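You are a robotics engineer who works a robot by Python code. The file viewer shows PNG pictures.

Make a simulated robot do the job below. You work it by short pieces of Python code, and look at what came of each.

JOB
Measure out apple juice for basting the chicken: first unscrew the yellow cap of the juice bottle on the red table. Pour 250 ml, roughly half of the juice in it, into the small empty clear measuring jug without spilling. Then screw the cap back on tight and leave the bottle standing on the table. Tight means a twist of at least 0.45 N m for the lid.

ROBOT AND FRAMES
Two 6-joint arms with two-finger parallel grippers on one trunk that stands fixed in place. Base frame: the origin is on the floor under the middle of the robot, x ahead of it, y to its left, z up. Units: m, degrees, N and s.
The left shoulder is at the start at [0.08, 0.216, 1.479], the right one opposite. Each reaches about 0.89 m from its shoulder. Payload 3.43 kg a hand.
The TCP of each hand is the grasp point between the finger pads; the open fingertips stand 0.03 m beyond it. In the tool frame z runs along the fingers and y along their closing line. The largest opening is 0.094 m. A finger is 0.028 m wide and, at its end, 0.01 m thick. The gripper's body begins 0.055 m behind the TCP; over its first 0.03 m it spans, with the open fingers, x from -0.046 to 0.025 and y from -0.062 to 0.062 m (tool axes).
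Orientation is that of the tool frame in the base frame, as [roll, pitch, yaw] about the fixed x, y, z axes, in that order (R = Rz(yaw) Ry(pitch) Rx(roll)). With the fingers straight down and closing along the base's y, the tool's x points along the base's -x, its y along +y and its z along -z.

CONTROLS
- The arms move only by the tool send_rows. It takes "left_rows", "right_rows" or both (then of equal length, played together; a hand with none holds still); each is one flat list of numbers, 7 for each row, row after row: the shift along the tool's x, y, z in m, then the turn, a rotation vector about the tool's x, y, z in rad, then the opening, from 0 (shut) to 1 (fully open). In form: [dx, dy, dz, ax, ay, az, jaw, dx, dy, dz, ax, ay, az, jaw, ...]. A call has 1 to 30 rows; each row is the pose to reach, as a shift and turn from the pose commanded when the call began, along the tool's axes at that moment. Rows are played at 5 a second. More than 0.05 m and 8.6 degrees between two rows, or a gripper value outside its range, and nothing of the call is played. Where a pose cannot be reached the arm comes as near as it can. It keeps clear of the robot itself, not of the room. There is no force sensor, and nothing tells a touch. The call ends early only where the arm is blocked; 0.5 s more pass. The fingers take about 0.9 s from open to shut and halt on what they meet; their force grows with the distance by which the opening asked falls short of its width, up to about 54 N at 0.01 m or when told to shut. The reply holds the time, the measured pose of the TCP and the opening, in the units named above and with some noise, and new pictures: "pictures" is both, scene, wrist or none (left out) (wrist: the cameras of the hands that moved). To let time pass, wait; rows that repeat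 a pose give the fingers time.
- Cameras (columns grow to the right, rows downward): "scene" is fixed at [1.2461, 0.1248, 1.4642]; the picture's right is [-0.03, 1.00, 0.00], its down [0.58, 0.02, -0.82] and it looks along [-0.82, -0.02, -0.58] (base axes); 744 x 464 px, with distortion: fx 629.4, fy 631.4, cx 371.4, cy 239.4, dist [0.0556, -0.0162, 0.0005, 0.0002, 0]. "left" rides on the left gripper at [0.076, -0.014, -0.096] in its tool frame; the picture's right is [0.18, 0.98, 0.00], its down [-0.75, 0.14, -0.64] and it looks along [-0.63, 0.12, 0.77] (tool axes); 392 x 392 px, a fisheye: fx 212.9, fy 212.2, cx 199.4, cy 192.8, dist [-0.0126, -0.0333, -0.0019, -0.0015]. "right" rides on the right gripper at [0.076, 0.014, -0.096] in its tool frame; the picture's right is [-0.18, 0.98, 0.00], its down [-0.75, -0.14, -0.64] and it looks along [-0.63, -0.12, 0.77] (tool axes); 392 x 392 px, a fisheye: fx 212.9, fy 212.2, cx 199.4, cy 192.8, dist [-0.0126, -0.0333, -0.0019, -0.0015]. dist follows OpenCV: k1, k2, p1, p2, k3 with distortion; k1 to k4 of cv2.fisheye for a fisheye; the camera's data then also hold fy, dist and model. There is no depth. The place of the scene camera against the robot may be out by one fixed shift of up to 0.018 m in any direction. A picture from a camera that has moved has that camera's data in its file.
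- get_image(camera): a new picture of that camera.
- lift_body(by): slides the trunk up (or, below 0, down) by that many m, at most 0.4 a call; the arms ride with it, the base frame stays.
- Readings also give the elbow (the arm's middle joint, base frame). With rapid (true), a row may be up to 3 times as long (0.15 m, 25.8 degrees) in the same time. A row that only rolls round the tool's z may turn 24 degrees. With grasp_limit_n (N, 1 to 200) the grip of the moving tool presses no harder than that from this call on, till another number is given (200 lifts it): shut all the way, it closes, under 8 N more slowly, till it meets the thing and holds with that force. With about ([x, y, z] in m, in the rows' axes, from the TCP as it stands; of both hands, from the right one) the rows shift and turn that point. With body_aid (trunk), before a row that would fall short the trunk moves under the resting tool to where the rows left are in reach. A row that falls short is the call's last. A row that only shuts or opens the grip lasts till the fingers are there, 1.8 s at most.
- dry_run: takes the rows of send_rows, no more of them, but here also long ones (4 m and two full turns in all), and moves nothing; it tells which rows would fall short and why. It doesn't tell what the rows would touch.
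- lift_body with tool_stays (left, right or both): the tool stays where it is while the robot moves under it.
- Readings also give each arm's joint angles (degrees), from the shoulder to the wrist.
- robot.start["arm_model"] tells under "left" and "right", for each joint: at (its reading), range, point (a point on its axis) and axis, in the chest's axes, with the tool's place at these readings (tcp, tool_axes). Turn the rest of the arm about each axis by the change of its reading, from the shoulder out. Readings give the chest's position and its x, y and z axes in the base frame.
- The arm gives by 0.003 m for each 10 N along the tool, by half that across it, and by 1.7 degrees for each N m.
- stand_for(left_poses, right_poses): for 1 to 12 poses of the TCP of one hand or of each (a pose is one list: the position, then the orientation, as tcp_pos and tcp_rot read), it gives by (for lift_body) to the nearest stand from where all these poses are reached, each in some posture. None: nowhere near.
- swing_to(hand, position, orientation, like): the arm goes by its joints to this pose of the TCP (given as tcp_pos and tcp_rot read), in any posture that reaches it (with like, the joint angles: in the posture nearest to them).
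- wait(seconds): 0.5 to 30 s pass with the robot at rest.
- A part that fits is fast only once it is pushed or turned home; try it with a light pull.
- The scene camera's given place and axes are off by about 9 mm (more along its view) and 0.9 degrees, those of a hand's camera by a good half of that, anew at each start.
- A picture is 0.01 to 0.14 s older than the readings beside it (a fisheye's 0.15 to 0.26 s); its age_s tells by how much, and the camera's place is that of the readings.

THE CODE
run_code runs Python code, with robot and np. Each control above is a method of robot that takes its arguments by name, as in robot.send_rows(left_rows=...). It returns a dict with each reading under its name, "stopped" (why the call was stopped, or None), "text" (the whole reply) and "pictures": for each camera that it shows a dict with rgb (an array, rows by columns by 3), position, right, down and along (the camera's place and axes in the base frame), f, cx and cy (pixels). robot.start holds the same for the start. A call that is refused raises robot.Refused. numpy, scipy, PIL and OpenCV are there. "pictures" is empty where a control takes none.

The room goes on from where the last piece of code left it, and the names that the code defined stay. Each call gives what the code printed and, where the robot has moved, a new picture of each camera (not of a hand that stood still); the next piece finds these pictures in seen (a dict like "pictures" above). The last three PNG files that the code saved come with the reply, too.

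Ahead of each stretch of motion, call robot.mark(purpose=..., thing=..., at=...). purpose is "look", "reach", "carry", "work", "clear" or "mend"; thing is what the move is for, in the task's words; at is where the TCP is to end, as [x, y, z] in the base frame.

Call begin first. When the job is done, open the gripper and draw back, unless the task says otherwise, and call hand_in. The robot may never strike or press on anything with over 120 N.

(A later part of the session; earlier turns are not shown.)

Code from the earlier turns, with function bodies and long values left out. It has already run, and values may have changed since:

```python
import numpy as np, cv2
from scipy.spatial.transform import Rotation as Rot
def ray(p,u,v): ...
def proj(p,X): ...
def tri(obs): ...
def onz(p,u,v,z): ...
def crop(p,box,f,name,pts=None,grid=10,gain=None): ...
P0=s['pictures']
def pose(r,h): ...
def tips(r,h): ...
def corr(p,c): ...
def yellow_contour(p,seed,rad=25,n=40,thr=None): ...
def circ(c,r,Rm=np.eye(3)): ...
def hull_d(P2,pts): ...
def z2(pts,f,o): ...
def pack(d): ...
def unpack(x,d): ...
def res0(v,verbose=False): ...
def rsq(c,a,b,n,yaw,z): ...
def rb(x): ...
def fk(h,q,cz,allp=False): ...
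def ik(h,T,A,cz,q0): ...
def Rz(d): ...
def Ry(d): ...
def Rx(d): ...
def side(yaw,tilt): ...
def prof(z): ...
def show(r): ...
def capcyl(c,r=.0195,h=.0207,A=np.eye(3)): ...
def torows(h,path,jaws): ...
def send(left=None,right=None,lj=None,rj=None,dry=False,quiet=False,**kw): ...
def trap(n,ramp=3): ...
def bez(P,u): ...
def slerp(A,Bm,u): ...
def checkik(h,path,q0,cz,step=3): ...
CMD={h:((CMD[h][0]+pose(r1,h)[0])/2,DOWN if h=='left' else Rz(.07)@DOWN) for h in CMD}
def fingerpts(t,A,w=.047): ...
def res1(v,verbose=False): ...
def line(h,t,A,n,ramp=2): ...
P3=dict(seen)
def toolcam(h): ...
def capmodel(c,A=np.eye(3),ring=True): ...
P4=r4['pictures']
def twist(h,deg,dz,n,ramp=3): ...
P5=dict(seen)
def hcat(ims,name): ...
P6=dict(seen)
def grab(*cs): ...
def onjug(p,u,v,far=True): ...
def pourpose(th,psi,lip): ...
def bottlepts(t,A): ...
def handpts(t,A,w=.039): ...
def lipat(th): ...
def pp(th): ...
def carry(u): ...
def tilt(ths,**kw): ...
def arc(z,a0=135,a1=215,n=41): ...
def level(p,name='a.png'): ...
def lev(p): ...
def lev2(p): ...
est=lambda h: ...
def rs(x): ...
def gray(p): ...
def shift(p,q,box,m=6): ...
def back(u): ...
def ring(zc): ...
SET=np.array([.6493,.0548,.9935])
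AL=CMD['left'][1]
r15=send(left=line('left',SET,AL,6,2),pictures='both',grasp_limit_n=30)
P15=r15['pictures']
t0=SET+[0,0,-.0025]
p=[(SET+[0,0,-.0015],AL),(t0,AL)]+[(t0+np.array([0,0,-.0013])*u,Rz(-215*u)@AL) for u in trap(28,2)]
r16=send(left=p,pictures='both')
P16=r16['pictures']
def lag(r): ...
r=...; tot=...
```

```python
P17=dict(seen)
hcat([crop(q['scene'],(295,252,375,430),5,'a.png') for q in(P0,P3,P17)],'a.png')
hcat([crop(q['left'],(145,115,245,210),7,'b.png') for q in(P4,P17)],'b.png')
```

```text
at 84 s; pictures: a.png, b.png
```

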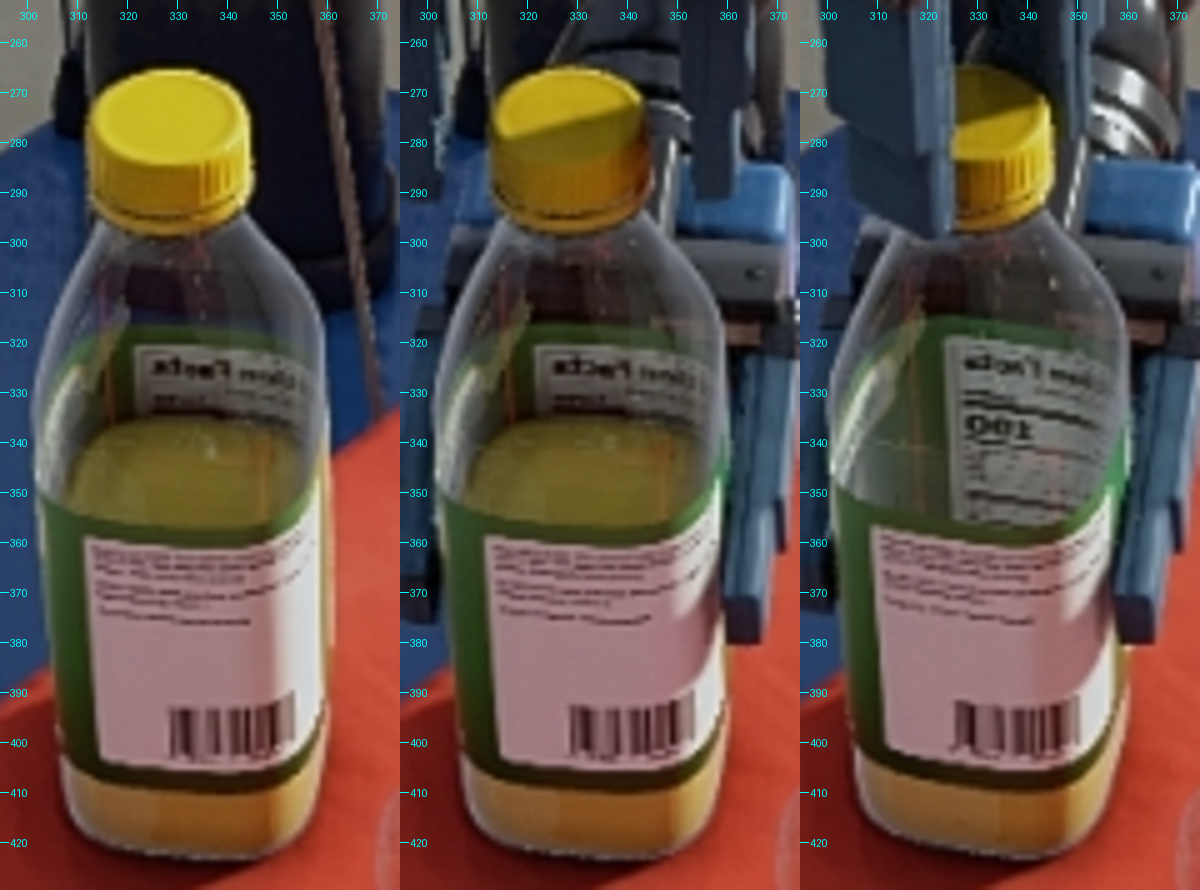

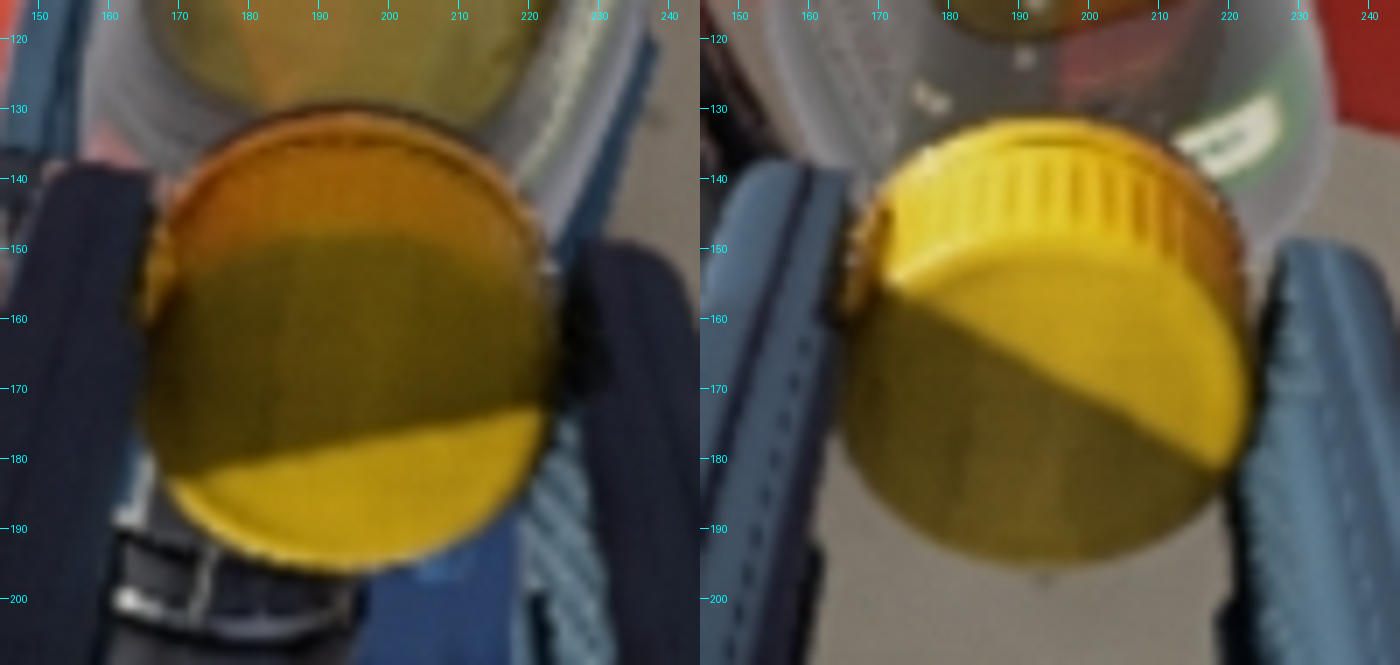

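```python
tL,AL=CMD['left'];tR,AR=CMD['right']
END=np.array([.685,.22,1.02]);BACK=tR-AR[:,2]*.125
pL=[(tL,AL)]*3+[(tL+[0,0,d],AL) for d in(.002,.008,.017,.026)]+[(bez([tL+[0,0,.026],tL+[.005,.015,.034],END],u**.8),AL) for u in trap(10,3)]
lj=[.6,.75,.8]+[.8]*14
pR=[(tR,AR)]*7+[(tR+(BACK-tR)*u,AR) for u in trap(10,3)]
rj=[0,0,0]+[1]*14
d=send(left=pL,right=pR,lj=lj,rj=rj,dry=True)
if 'every row is in reach' in d['text']:
    robot.mark(purpose='clear',thing='yellow cap and juice bottle',at=BACK.tolist())
    r18=send(left=pL,right=pR,lj=lj,rj=rj)
```

```text
every row is in reach
t 89.2 stopped None chest z 1.3607
left [0.6837 0.2192 1.0186] [179.8, -0.1, 49.8] w 0.0754 q [0.4, 47.9, 0.0, 63.2, 0.1, -110.9, -130.6] | err mm [-1.3 -0.8 -1.4] deg [-0.05 -0.22 -0.2 ]
right [0.5254 0.0628 0.8667] [179.2, 75.0, 175.6] w 0.0939 q [-49.5, 5.7, 0.0, 75.9, -77.5, -52.4, 89.4] | err mm [-0.1  0.3  1. ] deg [ 0.21 -0.01 -0.13]
at 89 s; pictures: scene, right, left
```

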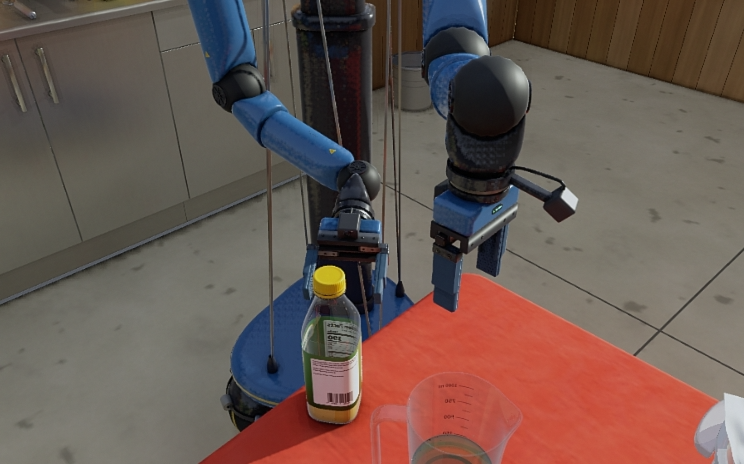

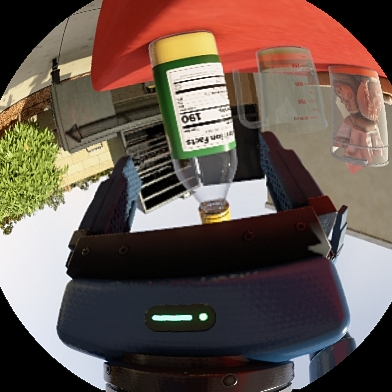

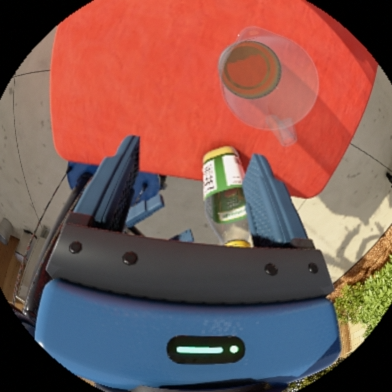

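```python
PF=dict(seen)
hcat([crop(q['scene'],(295,252,530,464),3,'a.png') for q in(P0,PF)],'a.png')
crop(PF['right'],(245,38,335,135),9,'b.png')
crop(PF['left'],(170,10,340,200),5,'c.png');
```

```text
at 89 s; pictures: a.png, b.png, c.png
```

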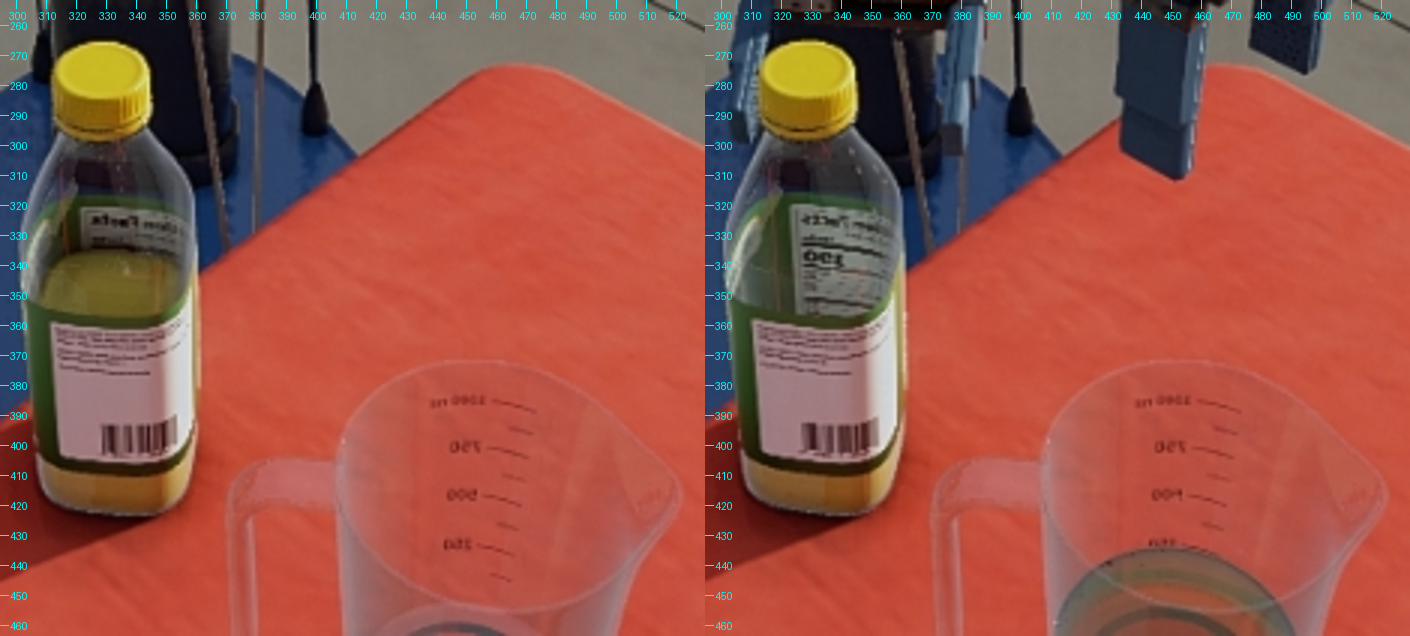

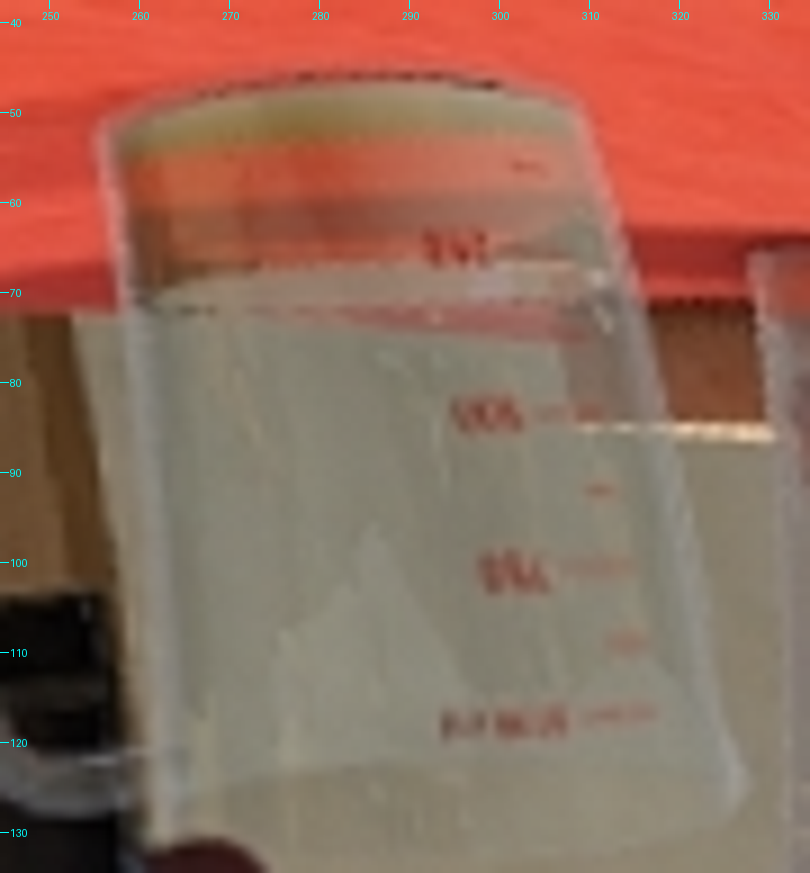

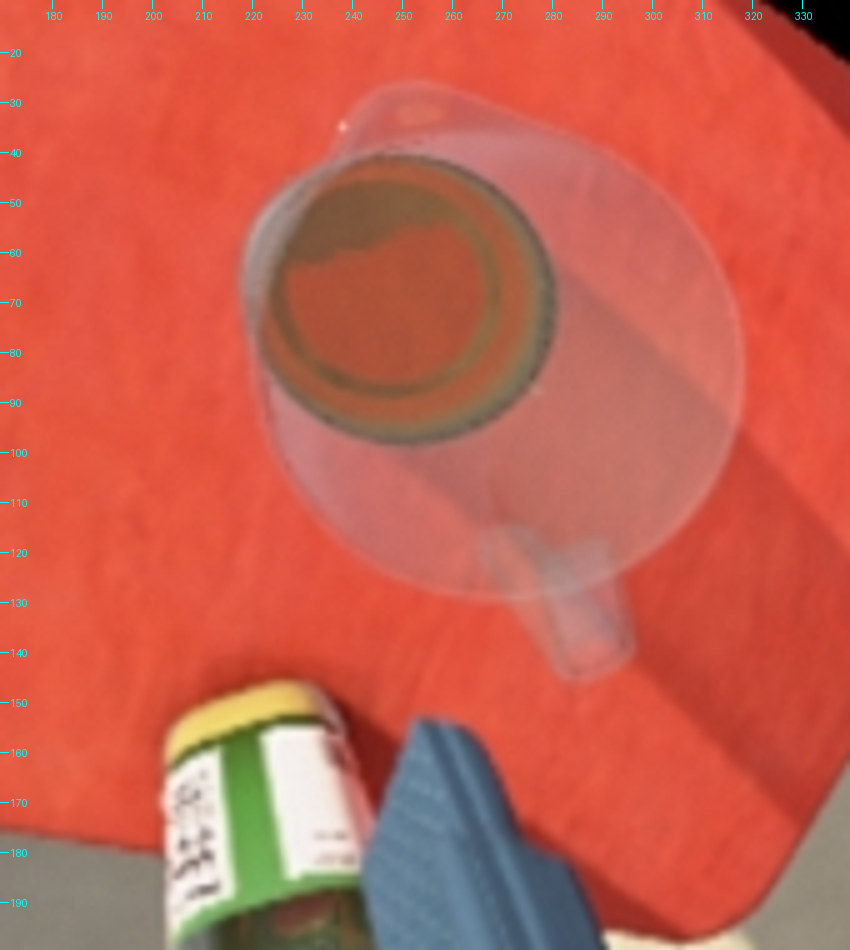

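Request:
hand_in()

```text
Handed in.
```

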